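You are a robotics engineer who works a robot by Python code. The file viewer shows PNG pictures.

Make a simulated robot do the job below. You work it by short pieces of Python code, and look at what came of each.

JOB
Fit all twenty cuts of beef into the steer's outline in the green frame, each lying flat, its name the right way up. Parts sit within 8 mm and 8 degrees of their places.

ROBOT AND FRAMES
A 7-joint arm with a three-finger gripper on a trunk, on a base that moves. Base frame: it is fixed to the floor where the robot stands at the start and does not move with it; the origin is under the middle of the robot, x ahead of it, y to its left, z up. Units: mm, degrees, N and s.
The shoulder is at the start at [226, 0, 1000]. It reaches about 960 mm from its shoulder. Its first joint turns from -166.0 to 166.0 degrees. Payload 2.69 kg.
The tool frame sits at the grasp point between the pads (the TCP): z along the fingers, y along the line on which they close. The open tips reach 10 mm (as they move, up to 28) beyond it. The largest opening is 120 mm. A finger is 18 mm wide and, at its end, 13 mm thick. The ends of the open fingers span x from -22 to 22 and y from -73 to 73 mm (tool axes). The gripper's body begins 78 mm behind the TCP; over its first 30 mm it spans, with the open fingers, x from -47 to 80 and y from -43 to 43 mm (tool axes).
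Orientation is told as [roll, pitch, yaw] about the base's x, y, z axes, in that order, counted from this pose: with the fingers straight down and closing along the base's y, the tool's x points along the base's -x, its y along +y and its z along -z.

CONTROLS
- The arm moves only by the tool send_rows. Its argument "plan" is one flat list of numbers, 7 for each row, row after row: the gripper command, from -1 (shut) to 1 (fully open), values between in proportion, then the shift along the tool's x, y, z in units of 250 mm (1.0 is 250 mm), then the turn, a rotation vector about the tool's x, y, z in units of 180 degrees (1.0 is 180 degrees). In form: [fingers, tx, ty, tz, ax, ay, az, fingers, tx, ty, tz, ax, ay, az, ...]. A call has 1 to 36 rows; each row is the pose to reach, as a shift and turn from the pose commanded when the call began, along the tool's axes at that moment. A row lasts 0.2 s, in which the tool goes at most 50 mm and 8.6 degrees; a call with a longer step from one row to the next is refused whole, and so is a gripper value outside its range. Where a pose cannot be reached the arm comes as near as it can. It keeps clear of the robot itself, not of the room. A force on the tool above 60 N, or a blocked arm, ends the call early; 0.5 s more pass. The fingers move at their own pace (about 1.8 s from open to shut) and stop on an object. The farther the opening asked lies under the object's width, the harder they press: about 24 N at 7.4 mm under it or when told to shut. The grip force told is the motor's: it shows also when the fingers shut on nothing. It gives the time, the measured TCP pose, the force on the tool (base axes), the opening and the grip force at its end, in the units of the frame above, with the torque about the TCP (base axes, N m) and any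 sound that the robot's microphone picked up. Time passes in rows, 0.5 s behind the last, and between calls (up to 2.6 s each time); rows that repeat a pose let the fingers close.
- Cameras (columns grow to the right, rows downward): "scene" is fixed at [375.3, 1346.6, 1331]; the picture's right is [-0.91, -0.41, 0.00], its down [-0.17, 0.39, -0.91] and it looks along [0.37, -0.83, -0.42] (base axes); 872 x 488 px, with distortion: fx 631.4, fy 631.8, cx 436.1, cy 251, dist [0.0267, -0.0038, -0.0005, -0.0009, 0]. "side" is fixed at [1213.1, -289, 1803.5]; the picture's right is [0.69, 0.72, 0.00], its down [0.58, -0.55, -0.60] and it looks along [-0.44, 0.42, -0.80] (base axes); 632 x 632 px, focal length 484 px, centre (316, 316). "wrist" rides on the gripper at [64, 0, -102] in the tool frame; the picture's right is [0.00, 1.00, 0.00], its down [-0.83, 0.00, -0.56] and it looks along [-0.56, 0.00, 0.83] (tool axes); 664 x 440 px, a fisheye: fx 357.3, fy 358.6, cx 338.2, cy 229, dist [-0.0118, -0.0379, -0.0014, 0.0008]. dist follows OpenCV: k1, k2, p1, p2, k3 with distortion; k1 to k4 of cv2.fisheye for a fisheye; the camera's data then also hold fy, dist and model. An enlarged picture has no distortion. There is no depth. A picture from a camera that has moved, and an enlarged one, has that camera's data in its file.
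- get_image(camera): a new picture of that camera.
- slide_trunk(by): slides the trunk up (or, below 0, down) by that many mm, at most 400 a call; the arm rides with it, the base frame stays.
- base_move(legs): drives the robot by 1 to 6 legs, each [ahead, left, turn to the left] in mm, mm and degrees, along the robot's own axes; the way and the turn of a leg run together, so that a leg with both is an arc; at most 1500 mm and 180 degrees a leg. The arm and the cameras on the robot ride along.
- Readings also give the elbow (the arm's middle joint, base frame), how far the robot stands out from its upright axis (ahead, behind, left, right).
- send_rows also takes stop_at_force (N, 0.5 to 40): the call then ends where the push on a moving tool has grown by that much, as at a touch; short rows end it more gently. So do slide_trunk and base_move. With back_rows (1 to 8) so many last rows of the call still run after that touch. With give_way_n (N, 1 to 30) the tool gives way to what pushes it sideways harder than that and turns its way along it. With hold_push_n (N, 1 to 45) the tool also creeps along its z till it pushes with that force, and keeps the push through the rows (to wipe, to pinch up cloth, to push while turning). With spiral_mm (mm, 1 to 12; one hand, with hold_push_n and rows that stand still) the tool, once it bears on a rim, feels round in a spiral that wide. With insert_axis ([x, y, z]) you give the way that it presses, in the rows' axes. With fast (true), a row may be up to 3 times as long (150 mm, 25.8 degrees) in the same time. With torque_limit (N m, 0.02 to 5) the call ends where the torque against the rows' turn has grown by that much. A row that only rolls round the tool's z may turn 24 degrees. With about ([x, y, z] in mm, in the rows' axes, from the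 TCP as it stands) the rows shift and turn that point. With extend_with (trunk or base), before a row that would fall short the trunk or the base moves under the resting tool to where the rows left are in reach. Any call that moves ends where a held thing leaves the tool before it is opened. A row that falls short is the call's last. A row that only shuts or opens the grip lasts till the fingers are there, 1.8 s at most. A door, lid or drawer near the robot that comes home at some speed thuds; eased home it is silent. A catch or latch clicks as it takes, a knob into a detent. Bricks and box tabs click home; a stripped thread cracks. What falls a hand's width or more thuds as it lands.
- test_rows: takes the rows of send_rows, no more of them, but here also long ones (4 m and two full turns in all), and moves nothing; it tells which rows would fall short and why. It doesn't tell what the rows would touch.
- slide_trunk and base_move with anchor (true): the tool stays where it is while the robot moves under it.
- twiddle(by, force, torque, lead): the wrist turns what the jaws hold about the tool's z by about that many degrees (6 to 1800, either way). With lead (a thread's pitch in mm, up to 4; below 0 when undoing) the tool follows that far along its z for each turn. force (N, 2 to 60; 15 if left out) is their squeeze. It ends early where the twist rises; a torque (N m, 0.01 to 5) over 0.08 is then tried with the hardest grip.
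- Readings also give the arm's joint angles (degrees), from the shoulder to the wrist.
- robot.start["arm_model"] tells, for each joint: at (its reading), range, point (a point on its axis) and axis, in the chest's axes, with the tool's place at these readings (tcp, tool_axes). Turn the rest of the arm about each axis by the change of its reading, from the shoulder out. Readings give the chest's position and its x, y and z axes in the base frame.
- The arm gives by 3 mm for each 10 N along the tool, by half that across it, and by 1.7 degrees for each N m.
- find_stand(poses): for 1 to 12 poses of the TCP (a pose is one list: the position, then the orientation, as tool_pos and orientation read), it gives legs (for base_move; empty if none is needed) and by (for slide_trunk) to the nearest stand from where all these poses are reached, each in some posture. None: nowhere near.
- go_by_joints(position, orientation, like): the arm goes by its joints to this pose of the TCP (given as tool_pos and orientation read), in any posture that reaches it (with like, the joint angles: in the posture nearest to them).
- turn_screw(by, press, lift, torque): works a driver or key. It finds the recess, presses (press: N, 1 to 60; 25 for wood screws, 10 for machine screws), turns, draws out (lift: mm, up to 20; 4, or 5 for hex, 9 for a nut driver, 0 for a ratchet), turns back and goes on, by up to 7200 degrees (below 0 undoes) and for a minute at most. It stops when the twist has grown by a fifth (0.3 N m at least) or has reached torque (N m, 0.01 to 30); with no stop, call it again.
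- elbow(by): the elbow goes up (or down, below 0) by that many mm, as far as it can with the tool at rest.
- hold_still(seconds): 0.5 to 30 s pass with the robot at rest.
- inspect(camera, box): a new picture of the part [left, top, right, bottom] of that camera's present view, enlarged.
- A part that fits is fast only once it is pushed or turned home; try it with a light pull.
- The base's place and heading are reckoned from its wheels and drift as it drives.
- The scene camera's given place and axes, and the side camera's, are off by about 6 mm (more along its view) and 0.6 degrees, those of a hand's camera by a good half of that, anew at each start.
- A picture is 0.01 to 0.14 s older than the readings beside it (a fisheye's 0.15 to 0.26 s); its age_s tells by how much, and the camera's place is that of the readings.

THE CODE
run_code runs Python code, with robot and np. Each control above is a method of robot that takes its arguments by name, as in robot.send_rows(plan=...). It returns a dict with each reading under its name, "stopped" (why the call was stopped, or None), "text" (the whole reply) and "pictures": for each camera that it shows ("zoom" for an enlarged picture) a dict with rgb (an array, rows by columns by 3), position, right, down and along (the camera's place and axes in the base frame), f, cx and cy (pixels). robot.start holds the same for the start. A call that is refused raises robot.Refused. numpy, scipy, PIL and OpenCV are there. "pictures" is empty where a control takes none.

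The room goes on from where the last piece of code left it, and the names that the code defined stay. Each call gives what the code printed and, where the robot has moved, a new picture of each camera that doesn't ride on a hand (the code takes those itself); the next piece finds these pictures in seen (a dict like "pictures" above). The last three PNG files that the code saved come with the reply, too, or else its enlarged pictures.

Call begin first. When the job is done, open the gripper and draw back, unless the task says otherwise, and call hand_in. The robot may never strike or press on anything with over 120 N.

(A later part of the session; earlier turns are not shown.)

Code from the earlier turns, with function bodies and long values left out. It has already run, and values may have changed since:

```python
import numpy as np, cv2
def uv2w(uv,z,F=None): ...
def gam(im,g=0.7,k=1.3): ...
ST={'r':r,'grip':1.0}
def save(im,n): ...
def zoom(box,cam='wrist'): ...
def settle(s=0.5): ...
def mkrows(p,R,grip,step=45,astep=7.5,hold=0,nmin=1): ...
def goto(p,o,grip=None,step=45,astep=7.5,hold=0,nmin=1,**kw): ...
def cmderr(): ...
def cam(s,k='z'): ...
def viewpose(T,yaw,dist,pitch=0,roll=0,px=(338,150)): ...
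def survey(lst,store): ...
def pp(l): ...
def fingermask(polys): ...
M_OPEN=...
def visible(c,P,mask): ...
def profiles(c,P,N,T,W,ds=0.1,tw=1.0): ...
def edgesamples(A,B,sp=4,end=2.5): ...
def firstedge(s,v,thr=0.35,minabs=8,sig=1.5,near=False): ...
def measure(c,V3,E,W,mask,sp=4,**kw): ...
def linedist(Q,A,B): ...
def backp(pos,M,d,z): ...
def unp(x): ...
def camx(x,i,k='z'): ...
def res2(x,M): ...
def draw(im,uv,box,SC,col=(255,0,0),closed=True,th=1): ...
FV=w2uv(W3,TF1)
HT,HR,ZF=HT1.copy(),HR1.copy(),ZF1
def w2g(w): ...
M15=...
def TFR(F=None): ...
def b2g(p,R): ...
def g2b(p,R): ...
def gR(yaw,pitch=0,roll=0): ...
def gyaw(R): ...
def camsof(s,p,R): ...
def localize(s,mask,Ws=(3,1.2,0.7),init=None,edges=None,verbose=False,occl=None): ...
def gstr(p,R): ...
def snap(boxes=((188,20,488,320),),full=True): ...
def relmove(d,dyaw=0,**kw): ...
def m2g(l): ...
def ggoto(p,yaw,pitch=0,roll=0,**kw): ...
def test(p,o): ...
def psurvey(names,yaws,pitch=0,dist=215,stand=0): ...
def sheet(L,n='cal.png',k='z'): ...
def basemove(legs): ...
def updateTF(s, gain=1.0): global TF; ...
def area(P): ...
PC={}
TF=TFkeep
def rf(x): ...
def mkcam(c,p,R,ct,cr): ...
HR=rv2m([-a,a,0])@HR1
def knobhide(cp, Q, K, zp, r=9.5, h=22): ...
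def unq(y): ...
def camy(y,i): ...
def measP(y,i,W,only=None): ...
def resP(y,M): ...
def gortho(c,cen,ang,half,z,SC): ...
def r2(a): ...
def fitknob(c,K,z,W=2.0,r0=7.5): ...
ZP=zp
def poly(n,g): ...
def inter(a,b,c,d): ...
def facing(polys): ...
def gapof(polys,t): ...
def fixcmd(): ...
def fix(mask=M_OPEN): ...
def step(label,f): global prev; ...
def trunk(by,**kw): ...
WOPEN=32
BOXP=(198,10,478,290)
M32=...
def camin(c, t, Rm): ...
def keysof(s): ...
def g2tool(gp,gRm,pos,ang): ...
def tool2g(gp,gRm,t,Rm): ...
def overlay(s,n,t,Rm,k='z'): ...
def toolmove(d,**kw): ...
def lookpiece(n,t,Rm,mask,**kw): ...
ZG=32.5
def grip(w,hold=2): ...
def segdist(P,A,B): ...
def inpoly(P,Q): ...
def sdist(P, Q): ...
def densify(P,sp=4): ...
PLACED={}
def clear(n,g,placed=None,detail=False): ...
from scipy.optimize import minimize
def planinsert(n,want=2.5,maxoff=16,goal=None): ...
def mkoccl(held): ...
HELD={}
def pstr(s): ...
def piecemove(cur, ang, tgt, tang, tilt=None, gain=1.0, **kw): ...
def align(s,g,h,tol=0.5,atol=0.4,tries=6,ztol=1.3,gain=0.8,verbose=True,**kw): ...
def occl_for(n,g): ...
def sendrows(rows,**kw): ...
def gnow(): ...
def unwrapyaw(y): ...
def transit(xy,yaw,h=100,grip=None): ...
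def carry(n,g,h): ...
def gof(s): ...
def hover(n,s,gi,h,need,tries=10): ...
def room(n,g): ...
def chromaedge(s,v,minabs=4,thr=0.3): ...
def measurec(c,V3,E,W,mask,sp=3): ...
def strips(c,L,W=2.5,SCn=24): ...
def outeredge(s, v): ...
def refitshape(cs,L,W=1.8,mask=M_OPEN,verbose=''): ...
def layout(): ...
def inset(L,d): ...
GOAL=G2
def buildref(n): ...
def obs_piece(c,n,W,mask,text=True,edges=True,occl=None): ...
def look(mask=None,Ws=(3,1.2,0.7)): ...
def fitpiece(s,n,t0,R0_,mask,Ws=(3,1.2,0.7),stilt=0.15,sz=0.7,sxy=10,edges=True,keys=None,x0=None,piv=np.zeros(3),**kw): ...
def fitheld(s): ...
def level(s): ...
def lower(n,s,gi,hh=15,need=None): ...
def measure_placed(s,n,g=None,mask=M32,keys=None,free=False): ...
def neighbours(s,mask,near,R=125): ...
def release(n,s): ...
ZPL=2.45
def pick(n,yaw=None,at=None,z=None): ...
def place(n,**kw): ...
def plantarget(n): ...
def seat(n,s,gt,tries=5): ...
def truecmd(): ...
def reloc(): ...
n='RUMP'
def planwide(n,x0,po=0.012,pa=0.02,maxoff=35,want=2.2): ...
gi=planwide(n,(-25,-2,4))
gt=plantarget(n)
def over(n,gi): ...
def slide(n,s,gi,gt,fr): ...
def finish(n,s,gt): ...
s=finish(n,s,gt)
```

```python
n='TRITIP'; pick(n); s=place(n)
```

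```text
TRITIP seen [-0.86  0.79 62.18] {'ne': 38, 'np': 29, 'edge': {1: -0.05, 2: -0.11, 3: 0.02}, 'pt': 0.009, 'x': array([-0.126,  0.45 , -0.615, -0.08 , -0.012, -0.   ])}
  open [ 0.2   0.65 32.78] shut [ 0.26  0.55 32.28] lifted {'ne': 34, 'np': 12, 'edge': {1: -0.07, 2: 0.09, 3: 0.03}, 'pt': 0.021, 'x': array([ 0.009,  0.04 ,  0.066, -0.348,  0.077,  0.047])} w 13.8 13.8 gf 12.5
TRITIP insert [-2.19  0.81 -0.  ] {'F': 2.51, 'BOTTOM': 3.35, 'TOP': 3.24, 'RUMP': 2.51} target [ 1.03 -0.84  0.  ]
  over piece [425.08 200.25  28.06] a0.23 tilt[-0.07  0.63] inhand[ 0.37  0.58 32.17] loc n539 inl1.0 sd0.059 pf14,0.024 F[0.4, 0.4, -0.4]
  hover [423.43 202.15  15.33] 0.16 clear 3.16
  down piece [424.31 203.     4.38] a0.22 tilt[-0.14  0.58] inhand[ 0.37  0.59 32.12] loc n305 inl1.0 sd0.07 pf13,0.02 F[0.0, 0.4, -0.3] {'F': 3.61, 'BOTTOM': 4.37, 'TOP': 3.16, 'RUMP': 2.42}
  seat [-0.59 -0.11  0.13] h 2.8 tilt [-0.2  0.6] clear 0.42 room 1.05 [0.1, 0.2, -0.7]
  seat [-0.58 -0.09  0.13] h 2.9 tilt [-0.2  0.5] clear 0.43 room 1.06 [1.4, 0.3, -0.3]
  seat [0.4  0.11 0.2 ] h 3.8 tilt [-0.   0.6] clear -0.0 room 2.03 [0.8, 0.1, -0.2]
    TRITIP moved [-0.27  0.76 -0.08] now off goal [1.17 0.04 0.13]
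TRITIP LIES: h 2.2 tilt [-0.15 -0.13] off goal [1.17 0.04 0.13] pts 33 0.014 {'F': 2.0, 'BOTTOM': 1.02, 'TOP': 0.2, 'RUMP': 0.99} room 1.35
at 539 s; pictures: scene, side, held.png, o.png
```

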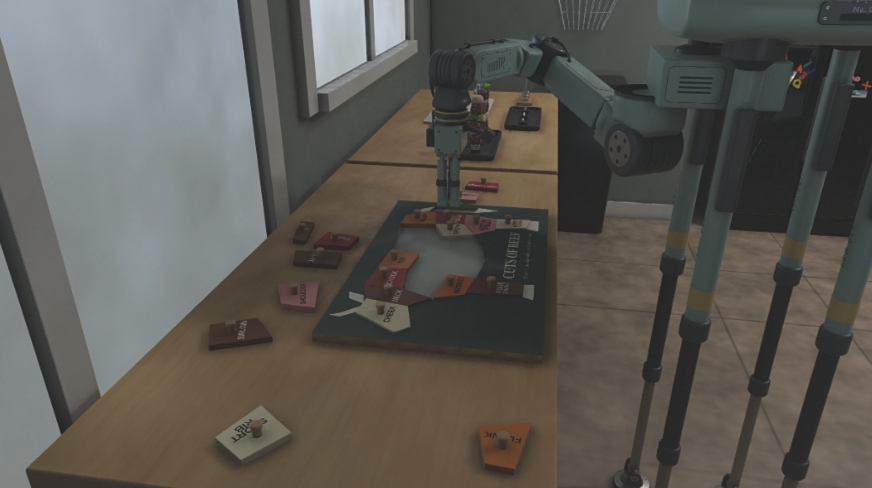

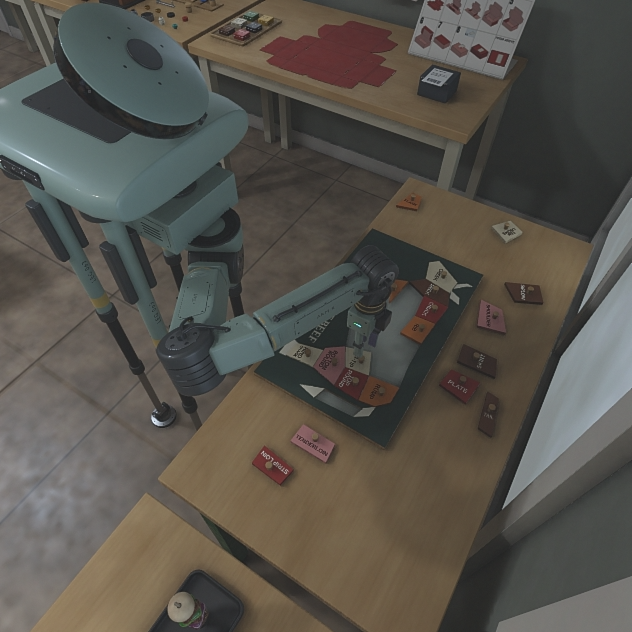

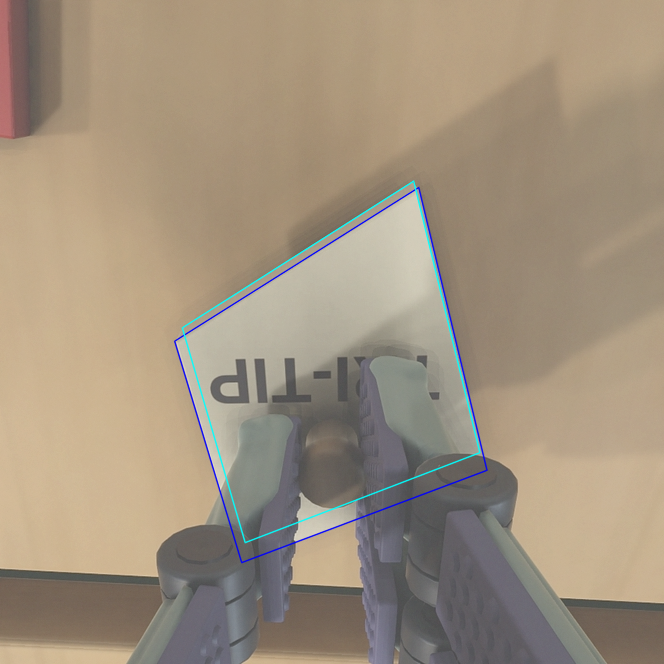

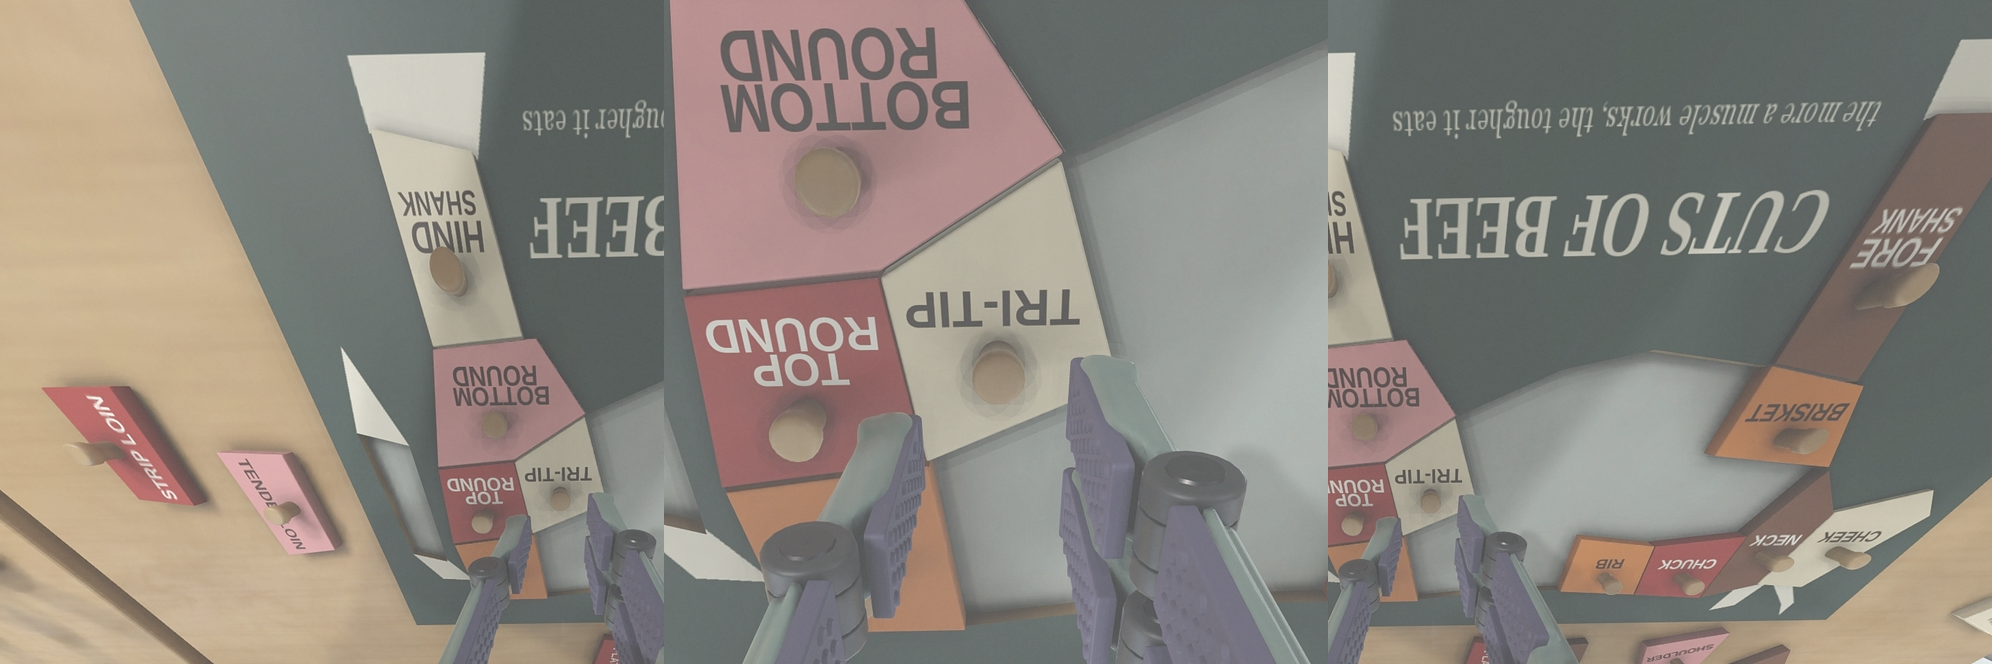

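```python
n='TAIL'; q=PC[n]
transit([330,400],90,h=110,grip=1.0)
cen=q['knob']+r2(q['ang'])@[0,-7]
p,R=viewpose(uv2w(cen,ZF+ZP)[0],np.degrees(np.arctan2(TF['v'][1],TF['v'][0]))+q['ang'],200,20,px=(338,140))
print(test(p,R),b2g(p,R)[0]); goto(p,R,hold=3)
sT=snap((BOXP,(278,28,398,148),(278,132,398,252)),False)
gp,gRm=b2g(sT['p'],sT['R'])
t,Rm,info=fitpiece(sT,n,*g2tool(gp,gRm,[*q['knob'],ZP],q['ang']),M_OPEN,Ws=(6,3,1.2,0.7),sz=0.5,edges=False,keys=['z']); print(t,info)
csT=[camin(mkcam(sT[k],np.zeros(3),np.eye(3),HT,HR),t,Rm) for k in ('z1','z2')]; print(csT[0]['position'])
L2=refitshape(csT,q['L'],W=1.5,verbose='TAIL')
save(np.hstack([gam(sT[k]['rgb']) for k in ('z1','z2')]),'o.png')
save(cv2.resize(np.vstack([strips(c,L2,W=2,SCn=40) for c in csT]),None,fx=2,fy=2),'z1.png')
```

```text
every row is in reach [356.93593734 503.84763041  68.57330939]
[-5.55418373  2.41309368 78.60523756] {'ne': 0, 'np': 18, 'edge': {}, 'pt': 0.011, 'x': array([-1.030e-01, -1.038e+00, -3.370e-01,  9.000e-03, -1.000e-03,
       -1.190e-01])}
[  2.3941183   -6.6646275  201.76776944]
TAIL -0.14/+0.05(0.02) +0.11/-0.03(0.05) +0.09/+0.12(0.05) -0.01/-0.02(0.04)
at 546 s; pictures: scene, side, o.png, z1.png
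```

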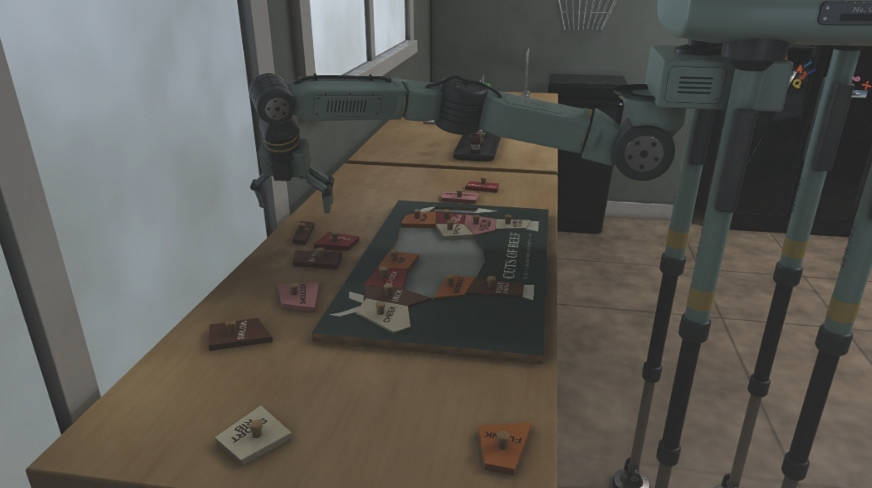

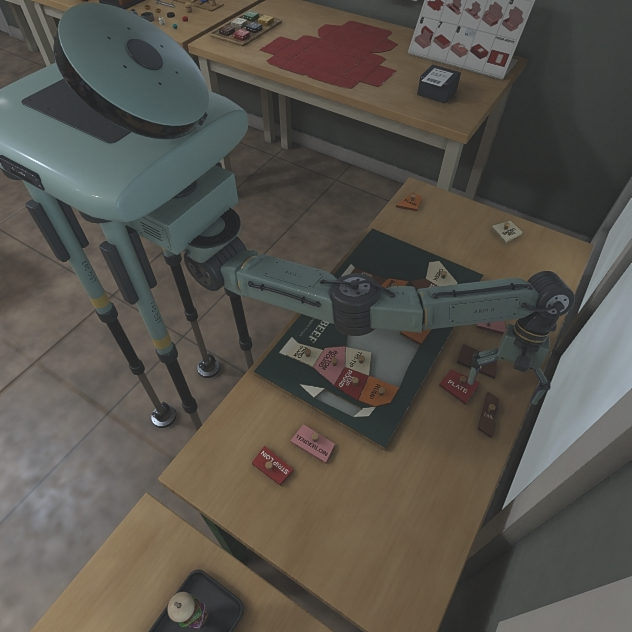

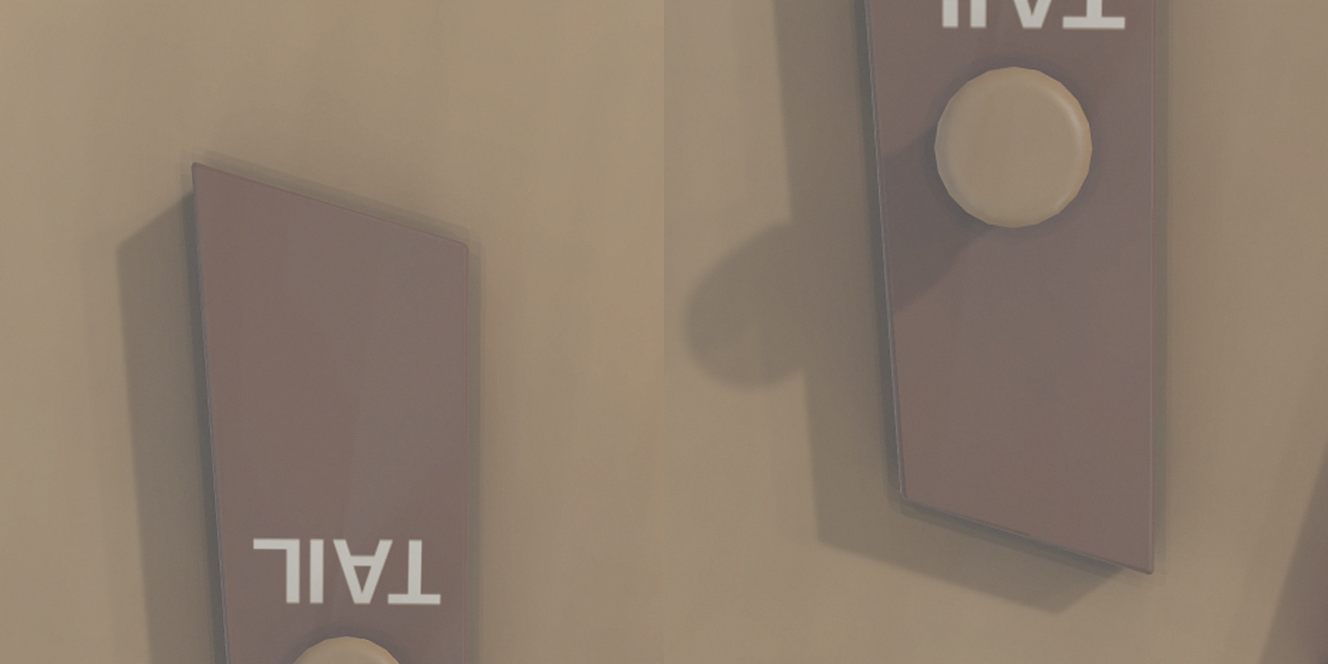

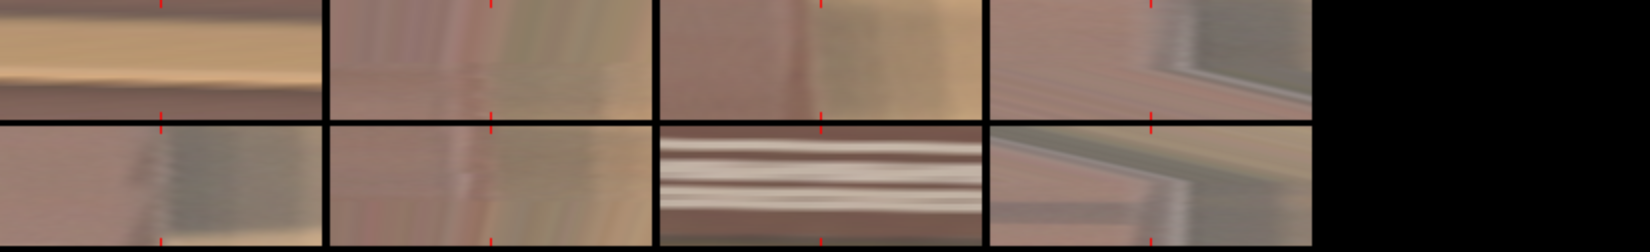

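```python
def shiftedges(L,ds):
    k=len(L); ls=[]
    for i in range(k):
        A,B=L[i],L[(i+1)%k]; T=(B-A)/np.linalg.norm(B-A); N=np.array([T[1],-T[0]]); ls.append((A+ds[i]*N,B+ds[i]*N))
    return np.array([inter(*ls[i-1],*ls[i]) for i in range(k)])
q['L']=shiftedges(L2,[0.12,0.0,0,0.5])
def maxclear(n,g0=None):
    g0=GOAL[n] if g0 is None else g0; x=np.zeros(3)
    for k in range(3): x=minimize(lambda x:-clear(n,g0+x)+0.02*np.hypot(x[0],x[1]),x,method='Nelder-Mead',options=dict(xatol=0.01,fatol=0.002,initial_simplex=x+np.vstack([np.zeros(3),np.diag([.4,.4,.2])]))).x
    return g0+x
gi=maxclear(n); print(gi-GOAL[n],clear(n,gi)); P=poly(n,gi); print((-sdist(densify(P,15),FV[27:31])).round(2))
GOAL[n]=gi
ST['grip']=w2g(WOPEN); gp,y0=gnow(); ggoto([gp[0],gp[1]-30,105],q['ang'],grip=w2g(WOPEN),hold=3)
def pick(n,yaw=None,at=None,z=None):
    q=PC[n]; K,ang=(q['knob'],q['ang']) if at is None else (at[:2],at[2]); z=ZP if z is None else z
    yaw=ang if yaw is None else yaw
    for h in (100,z+32):
        tt=test(*g2b([*K,h],gR(yaw))) if abs(unwrapyaw(gnow()[1])-yaw)<150 else 'every row'
        assert 'every row' in tt, tt
    transit(K,yaw,grip=w2g(WOPEN)); ggoto([*K,z+62],yaw,step=20,hold=3)
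    s=snap((BOXP,),False); gp,gRm=b2g(s['p'],s['R']); ST['s']=s
    t,Rm,info=fitpiece(s,n,*g2tool(gp,gRm,[*K,z],ang),M32,Ws=(7,3,1.2,0.7)); print(n,'seen',t.round(2),info)
    assert info['np']>=8 and info['pt']<0.05 and np.hypot(*t[:2])<10, 'poor fit'
    d=t-[0,0.5,ZG]; toolmove(d,step=12,hold=3,stop_at_force=6)
    s,t,Rm,info=lookpiece(n,t-d,Rm,M32,sz=2,stilt=0.15,Ws=(4,1.2,0.7))
    for it in range(6):
        if abs(t[0])<0.8 and abs(t[1]-0.5)<0.9 and abs(t[2]-ZG)<1.5: break
        d=(t-[0,0.5,ZG])*[0.7,0.7,0.7*(abs(t[2]-ZG)>1)]; toolmove(d,hold=3)
        s,t,Rm,info=lookpiece(n,t-d,Rm,M32,sz=2,stilt=0.15)
    assert np.hypot(t[0],t[1])<2.5 and info['pt']<0.05
    grip(9); w=ST['r']['width']
    s,t1,Rm1,info=lookpiece(n,t,Rm,M15,sz=0.08,stilt=0.1)
    HELD.clear(); HELD.update(n=n,t=t1,R=Rm1,t0=t1,R0=Rm1,x=None,yaw=unwrapyaw(yaw-ang))
    toolmove([0,0,-25],step=10,hold=2); s=snap((BOXP,),False); ST['s']=s; i2=fitheld(s)
    print('  open',t.round(2),'shut',t1.round(2),'lifted',i2,'w',w,ST['r']['width'],'gf',ST['r']['gripper_force'])
    assert 12<w<15.5
    save(overlay(s,n,HELD['t'],HELD['R']),'held.png')
pick(n,yaw=q['ang']-15)
s=over(n,gi); save(np.hstack([gam(s[k]['rgb']) for k in ('z1','z','z2')]),'o.png')
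```

```text
[-0.16159054  0.08954178 -0.07030928] 0.4531239574815702
[0.48 0.47 0.45 0.51 0.56 0.61 0.66 0.71 0.76 0.45 0.5  0.55 0.45 0.47
 0.49 0.51 0.53 0.55 0.57]
TAIL seen [-0.19 -0.07 63.32] {'ne': 39, 'np': 18, 'edge': {0: 0.06, 3: -0.33}, 'pt': 0.012, 'x': array([-0.153, -0.124, -0.633,  0.059,  0.023, -0.221])}
  open [-0.76  0.35 32.39] shut [-0.8   0.67 32.41] lifted {'ne': 21, 'np': 11, 'edge': {0: 0.08, 3: -0.01}, 'pt': 0.009, 'x': array([-0.043, -0.042, -0.002,  0.192,  0.294,  0.495])} w 13.5 13.5 gf 10.0
  over piece [546.87 216.47  27.67] a0.52 tilt[ 0.72 -0.17] inhand[-0.79  0.82 32.4 ] loc n381 inl1.0 sd0.064 pf11,0.005 F[0.4, 0.2, -1.1]
at 562 s; pictures: scene, side, held.png, o.png
```

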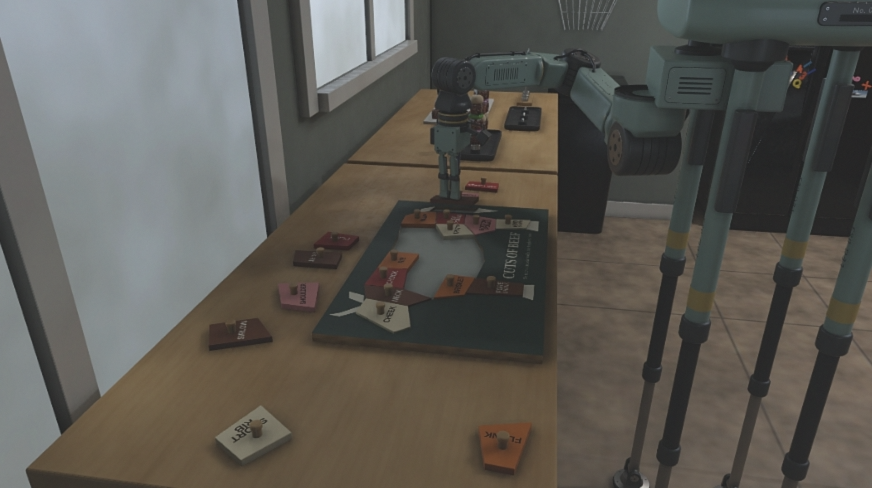

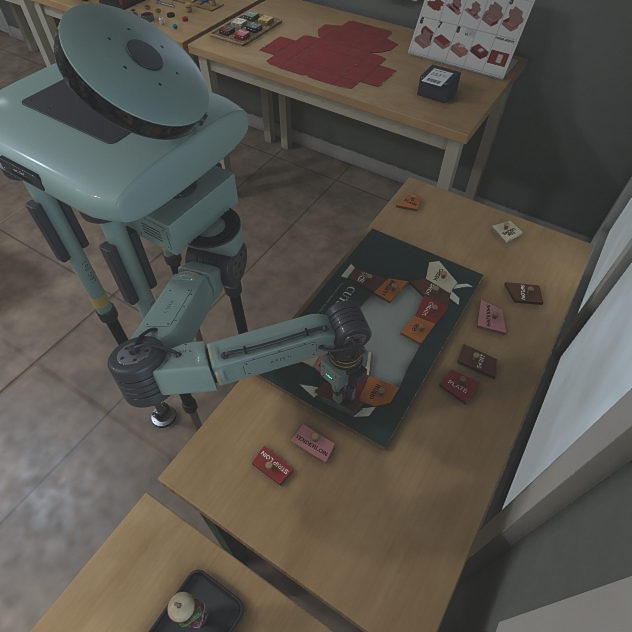

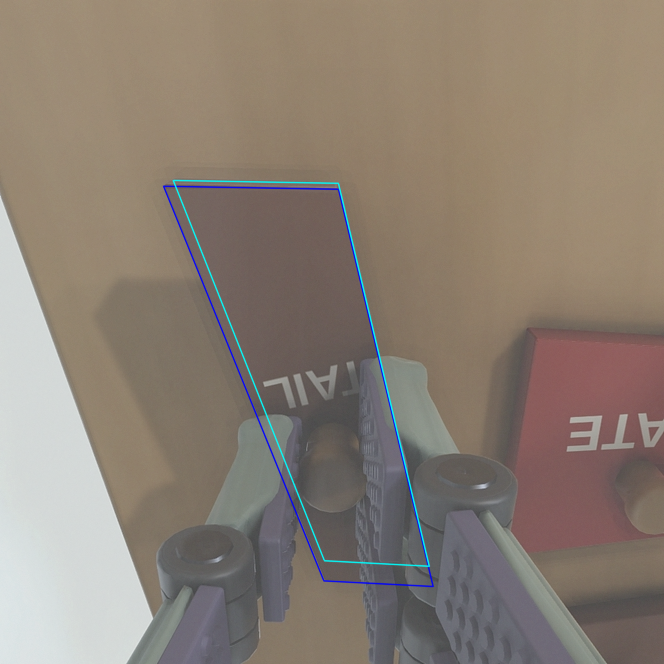

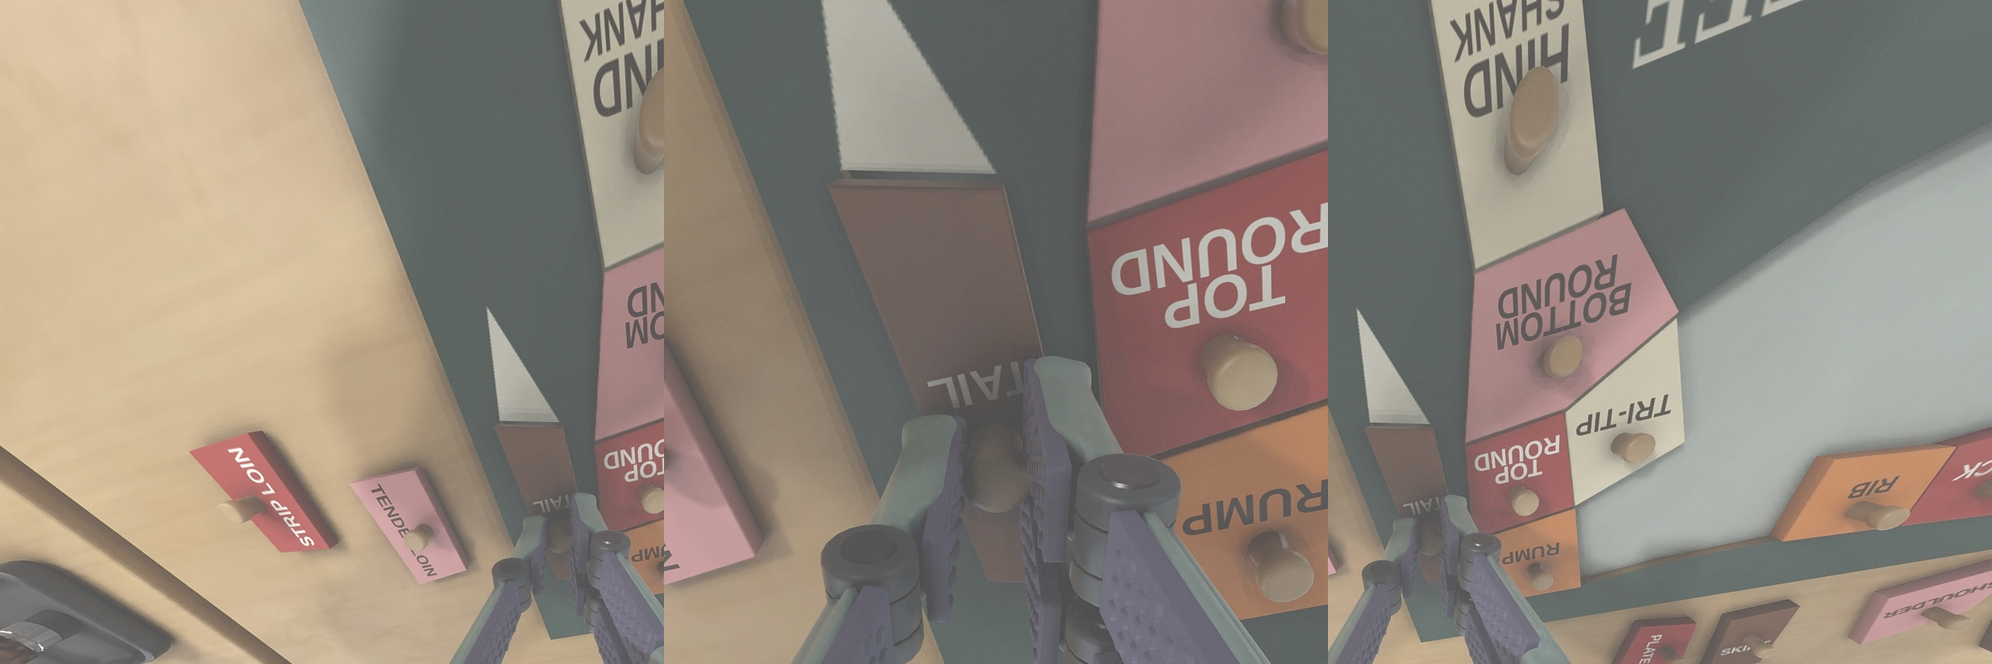

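```python
def gbot(s): return np.r_[s['pos'][:2]-9*np.radians(s['tilt']),s['ang']]
def hover2(n,s,gi,h,need,tries=10):
    for it in range(tries):
        g=gbot(s); c=clear(n,g)
        if c>=need and abs(s['pos'][2]-h)<1.0: return s,True
        e=gi[:2]-g[:2]; ea=gi[2]-g[2]; far=np.linalg.norm(e)>2
        piecemove(s['pos'],s['ang'],[*(s['pos'][:2]+e),h if abs(h-s['pos'][2])>0.7 else s['pos'][2]],gi[2] if abs(ea)>0.15 else s['ang'],gain=1.0 if far else 0.85,step=8,hold=3)
        s=look(); print('  hover',(gbot(s)-gi).round(2),'h',s['pos'][2].round(1),'tilt',s['tilt'].round(1),'clear',round(clear(n,gbot(s)),2))
    return s,False
s,ok=hover2(n,s,gi,12,0.05); print(ok)
if ok:
    r=relmove([0,0,4.0-s['pos'][2]],step=1.0,hold=2,stop_at_force=2.5); s=look(); print(pstr(s),clear(n,gof(s),detail=True))
save(gam(s['z']['rgb']),'o.png')
```

```text
hover [0.71 0.7  0.12] h 11.4 tilt [ 0.8 -0.2] clear -0.43
  hover [ 0.81 -0.23  0.13] h 11.5 tilt [ 0.8 -0.3] clear -0.48
  hover [-0.22 -0.43  0.1 ] h 12.4 tilt [ 0.8 -0.1] clear -0.01
  hover [0.61 0.83 0.18] h 12.2 tilt [ 0.8 -0.4] clear -0.49
  hover [ 0.89 -0.61 -0.42] h 12.1 tilt [ 0.7 -0.1] clear -0.53
  hover [-0.23  0.17  0.11] h 12.0 tilt [ 0.7 -0.2] clear 0.15
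True
piece [548.52 217.11   3.79] a0.56 tilt[ 0.92 -0.1 ] inhand[-0.77  0.84 32.39] loc n347 inl1.0 sd0.068 pf11,0.005 F[0.0, -0.6, 0.5] {'F': 0.13, 'BOTTOM': 17.86, 'TOP': 11.93, 'RUMP': 12.38}
at 571 s; pictures: scene, side, o.png
```

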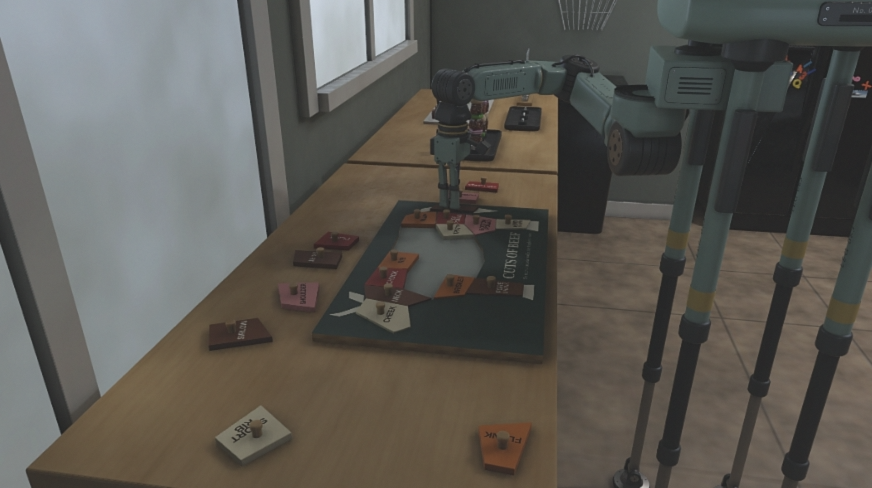

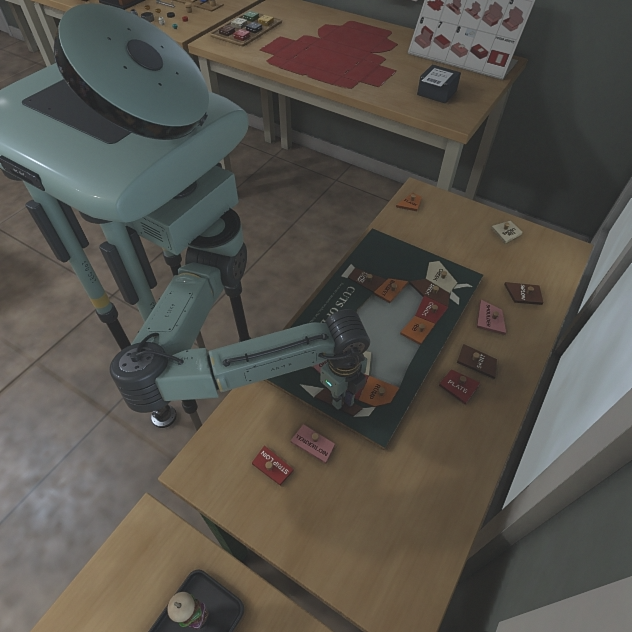

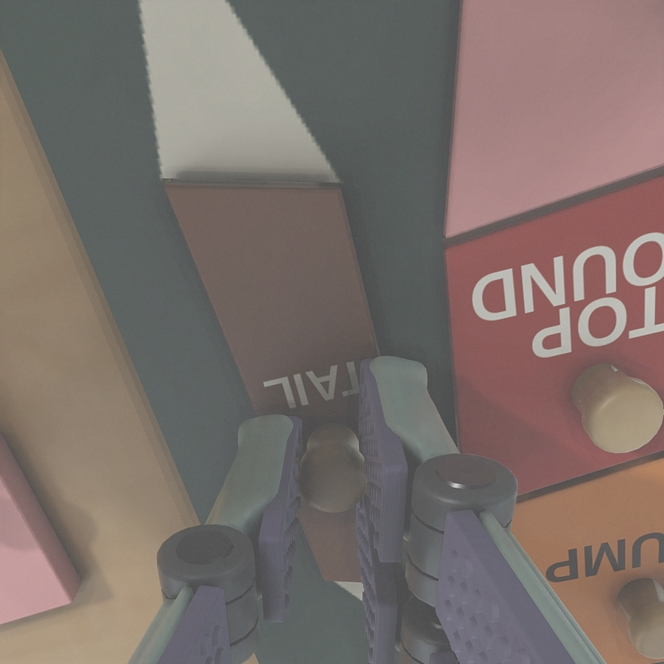

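```python
r=relmove([0,0,-1.2],step=0.6,hold=2,stop_at_force=2.5); s=look(); print(pstr(s))
s=release(n,s); save(gam(s['z']['rgb']),'o.png')
transit([540,190],0,h=120); settle(); print(cmderr())
basemove([[0,405,0]]); settle()
s=reloc(); s=truecmd()
```

```text
piece [548.36 216.97   3.83] a0.31 tilt[ 0.58 -0.04] inhand[-0.76  0.8  32.38] loc n345 inl1.0 sd0.07 pf12,0.005 F[0.7, -1.1, -0.5]
TAIL LIES: h 1.64 tilt [-0.65  0.6 ] off goal [-0.24  0.18 -0.34] pts 18 0.006 {'F': 0.18, 'BOTTOM': 17.7, 'TOP': 12.32, 'RUMP': 12.6} room 9
(array([-1.9,  0.8, -0.6]), array([ 0.1 , -0.39, -0.13]))
base [274.5, 34.6, 13.3] -> [180.8, 430.4, 13.6] None (array([ 0. , -0. , -0.3]), array([ 0.  , -0.41, -0.33]))
{'n': 536, 'inl': 1.0, 'med': 0.059, 'sd': array([0.048, 0.071, 0.049, 0.021, 0.01 , 0.009]), 'x': array([-0.33,  0.37,  0.29,  0.03, -0.  , -0.07])}
TF [543. 587.   0.] 14.1 base uv [[  64. -389.]]
cmd err [-0.6 -0.3 -0.6] [ 0.08 -0.29 -0.27]
at 581 s; pictures: scene, side, o.png
```

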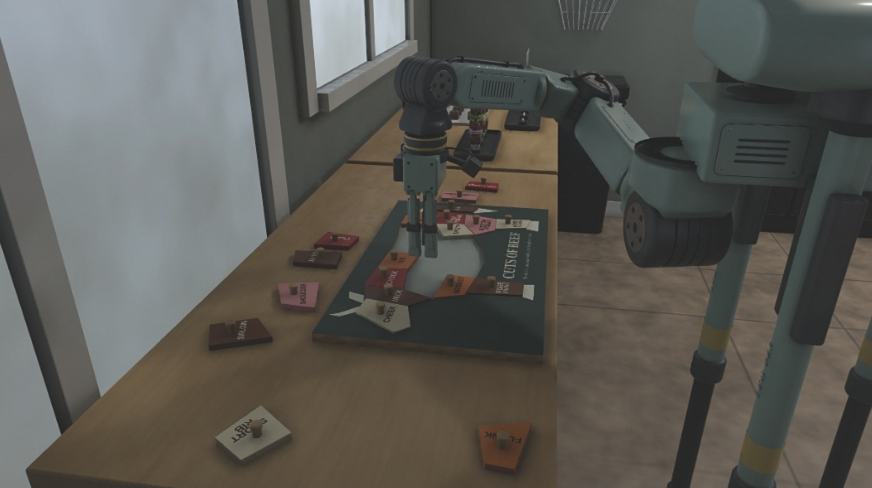

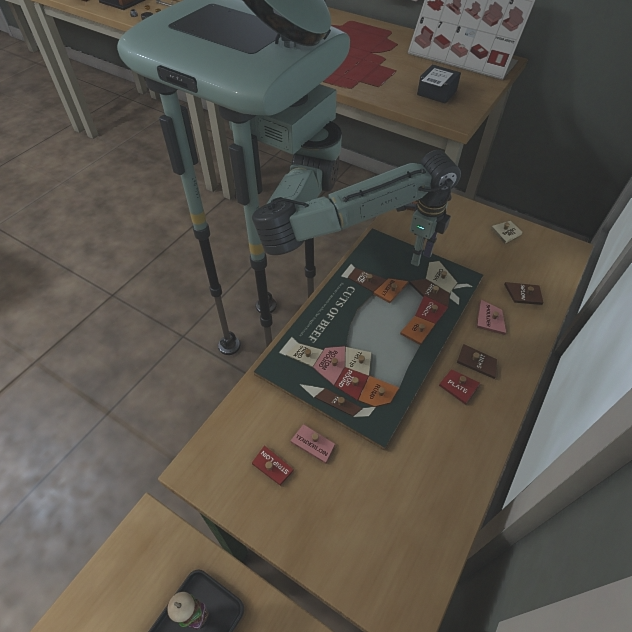

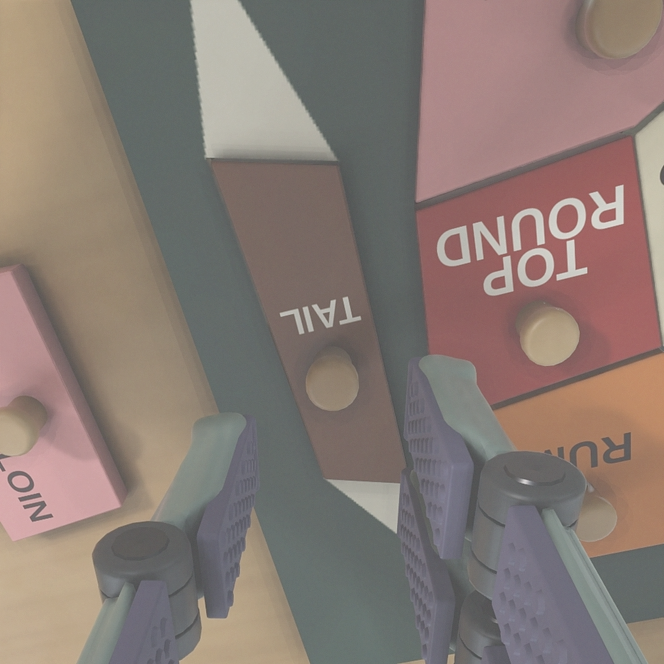

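```python
def place(n,gi=None,**kw):
    gi=planinsert(n,**kw) if gi is None else gi; gt=plantarget(n); print(n,'insert',(gi-GOAL[n]).round(2),clear(n,gi,detail=True),'target',(gt-GOAL[n]).round(2))
    s=over(n,gi); s=lower(n,s,gi); return finish(n,s,gt)
n='SHOULDER'; pick(n); s=place(n)
```

```text
SHOULDER seen [ 0.29  0.97 63.07] {'ne': 43, 'np': 37, 'edge': {0: -0.14, 2: -0.06, 3: -0.19}, 'pt': 0.011, 'x': array([-0.145,  0.308, -0.103, -0.144, -0.016,  0.086])}
  open [ 0.24  0.44 32.77] shut [ 0.37  0.67 32.69] lifted {'ne': 41, 'np': 30, 'edge': {0: -0.29, 2: -0.12, 3: -0.14}, 'pt': 0.016, 'x': array([-0.004,  0.039,  0.035, -0.29 ,  0.04 ,  0.033])} w 13.6 13.6 gf 12.2
SHOULDER insert [ 0.74 -0.02 -0.15] {'F': 1.14, 'NECK': 1.83, 'CHUCK': 1.56, 'RIB': 1.13, 'BRISKET': 1.13} target [-0.88  0.49  0.  ]
  over piece [188.8  219.19  28.31] a-0.65 tilt[0.24 0.43] inhand[ 0.4   0.69 32.6 ] loc n377 inl1.0 sd0.15 pf29,0.015 F[0.5, -0.3, -0.7]
  hover [190.22 219.56  16.  ] -0.63 clear 0.63
  down piece [190.09 218.59   3.73] a-0.64 tilt[0.16 0.32] inhand[ 0.39  0.69 32.57] loc n263 inl1.0 sd0.22 pf29,0.012 F[-0.2, 0.0, -0.9] {'F': 1.28, 'NECK': 2.1, 'CHUCK': 1.86, 'RIB': 1.61, 'BRISKET': 0.65}
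  seat [ 0.63 -0.72 -0.29] h 2.8 tilt [0.1 0.3] clear 0.29 room 0.98 [0.3, 1.1, -0.7]
  seat [-0.58  0.16  0.13] h 3.5 tilt [0.1 0.2] clear -0.19 room 2.49 [-0.7, -0.1, -0.7]
    SHOULDER moved [-0.14  0.33 -0.09] now off goal [-1.59  0.99  0.04]
SHOULDER LIES: h 3.2 tilt [-0.02 -2.18] off goal [-1.59  0.99  0.04] pts 40 0.021 {'F': 0.06, 'NECK': -0.11, 'CHUCK': 0.28, 'RIB': 1.76, 'BRISKET': 1.71} room 2.67
at 603 s; pictures: scene, side, held.png, o.png
```

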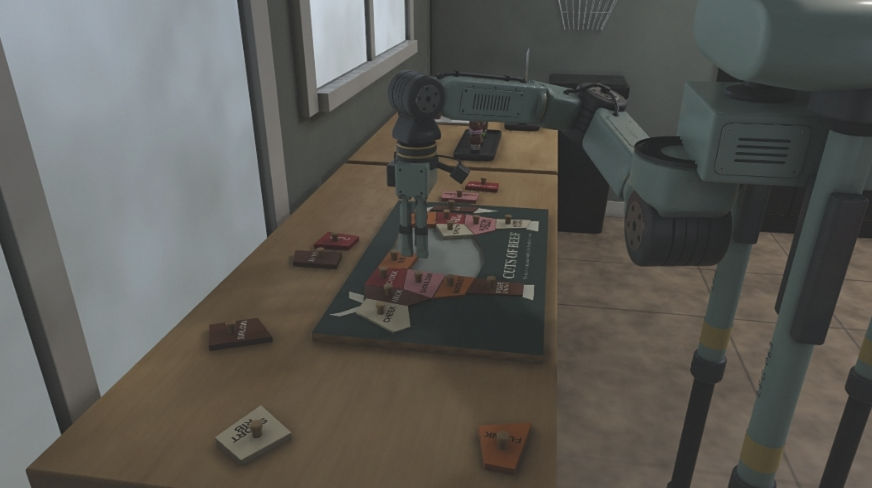

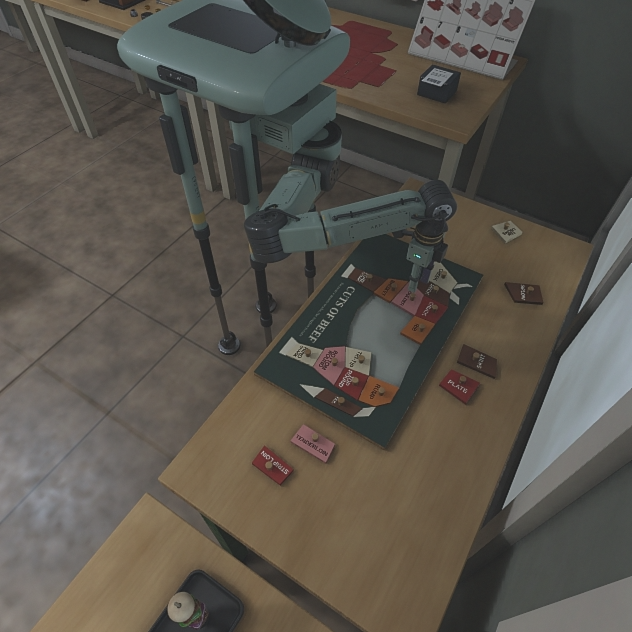

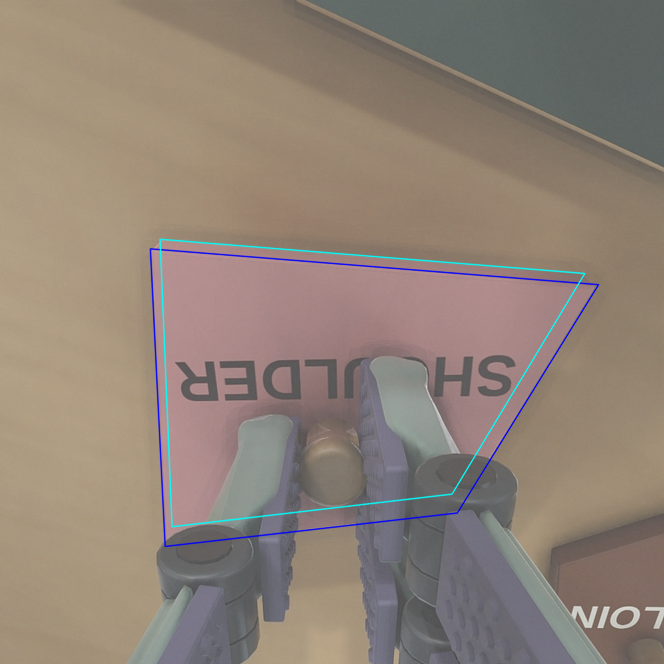

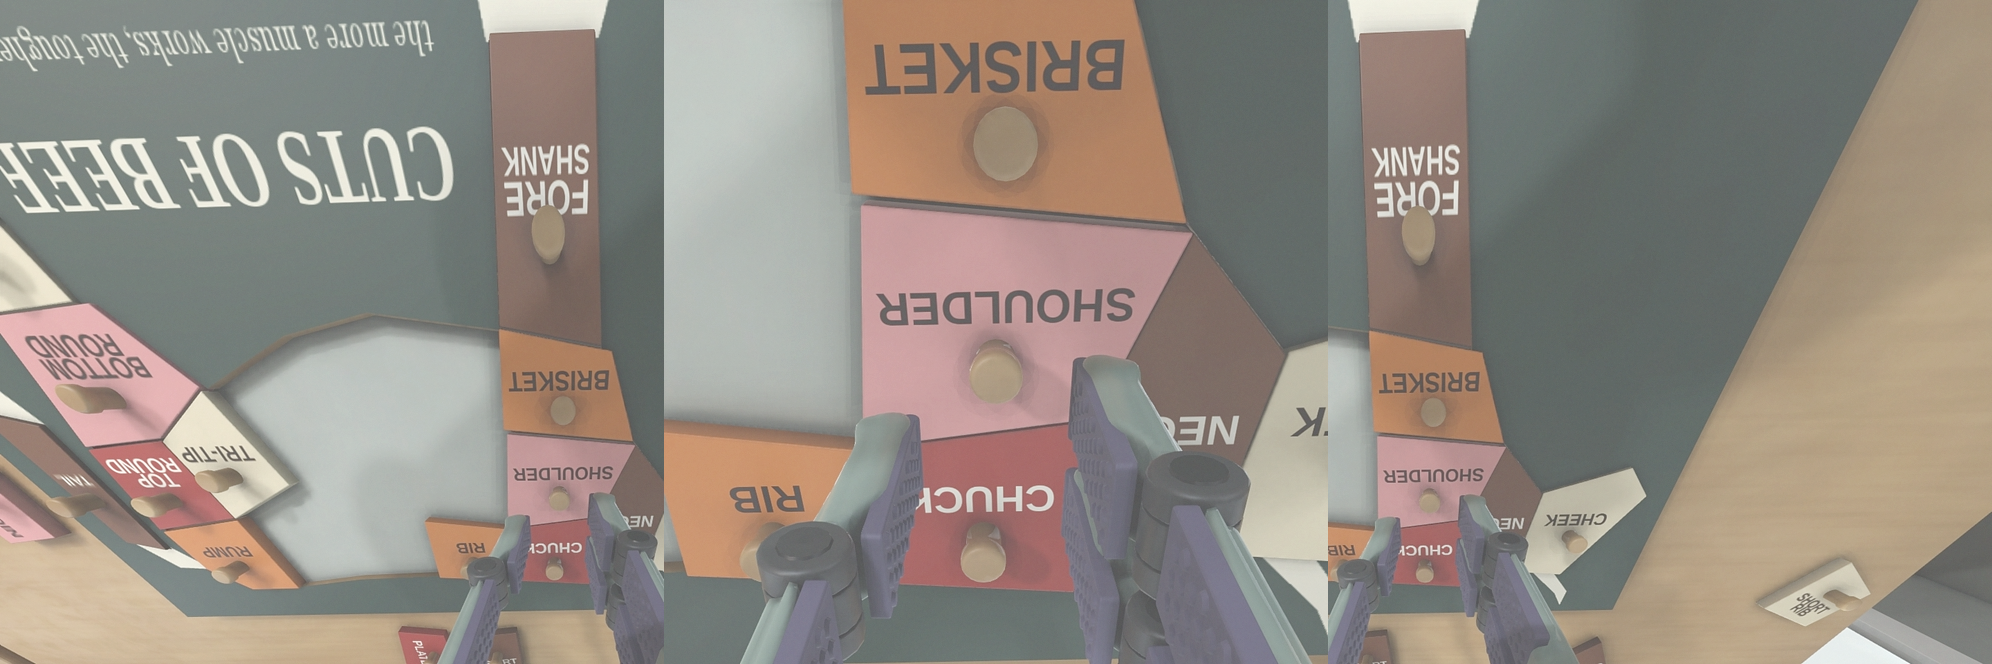

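```python
transit([330,200],90,h=100); ggoto([215,215,75],90,hold=3); sA=look()
ggoto([215,215,100],90); ggoto([190,250,100],178); ggoto([190,250,75],178,hold=3); sB=look()
for s_ in (sA,sB):
    print(s_['info']['n'],s_['info']['sd'][:3])
    for m in ('SHOULDER','CHUCK','BRISKET','NECK'):
        t0,R0_=g2tool(s_['gp'],s_['gR'],[*PLACED[m][:2],ZPL],PLACED[m][2])
        t,Rm,info=fitpiece(s_,m,t0,R0_,M32,Ws=(3,1,0.6),stilt=0.1,sz=0.1,edges=False); pos,ang,tilt=tool2g(s_['gp'],s_['gR'],t,Rm); print(m,(pos[:2]-PLACED[m][:2]).round(2),round(ang-PLACED[m][2],2),info['np'],info['pt'])
save(np.hstack([gam(sA['z']['rgb']),gam(sB['z']['rgb'])]),'o.png')
transit([330,100],90,h=120)
save(gam(zoom([360,255,480,322],'scene')['rgb']),'z1.png'); save(gam(zoom([370,265,460,355],'side')['rgb']),'z2.png')
```

```text
308 [0.073 0.064 0.029]
SHOULDER [ 0.07 -0.12] 0.02 120 0.044
CHUCK [ 0.01 -0.12] -0.03 63 0.035
BRISKET [ 0.12 -0.15] -0.08 48 0.04
NECK [-0.06 -0.23] -0.05 52 0.049
454 [0.053 0.036 0.041]
SHOULDER [ 0.2  -0.32] -0.11 6 0.049
CHUCK [ 0.1  -0.35] 0.05 66 0.034
BRISKET [ 0.15 -0.39] 0.09 72 0.054
NECK [ 0.15 -0.43] -0.09 44 0.037
at 619 s; pictures: scene, side, o.png, z1.png, z2.png
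```

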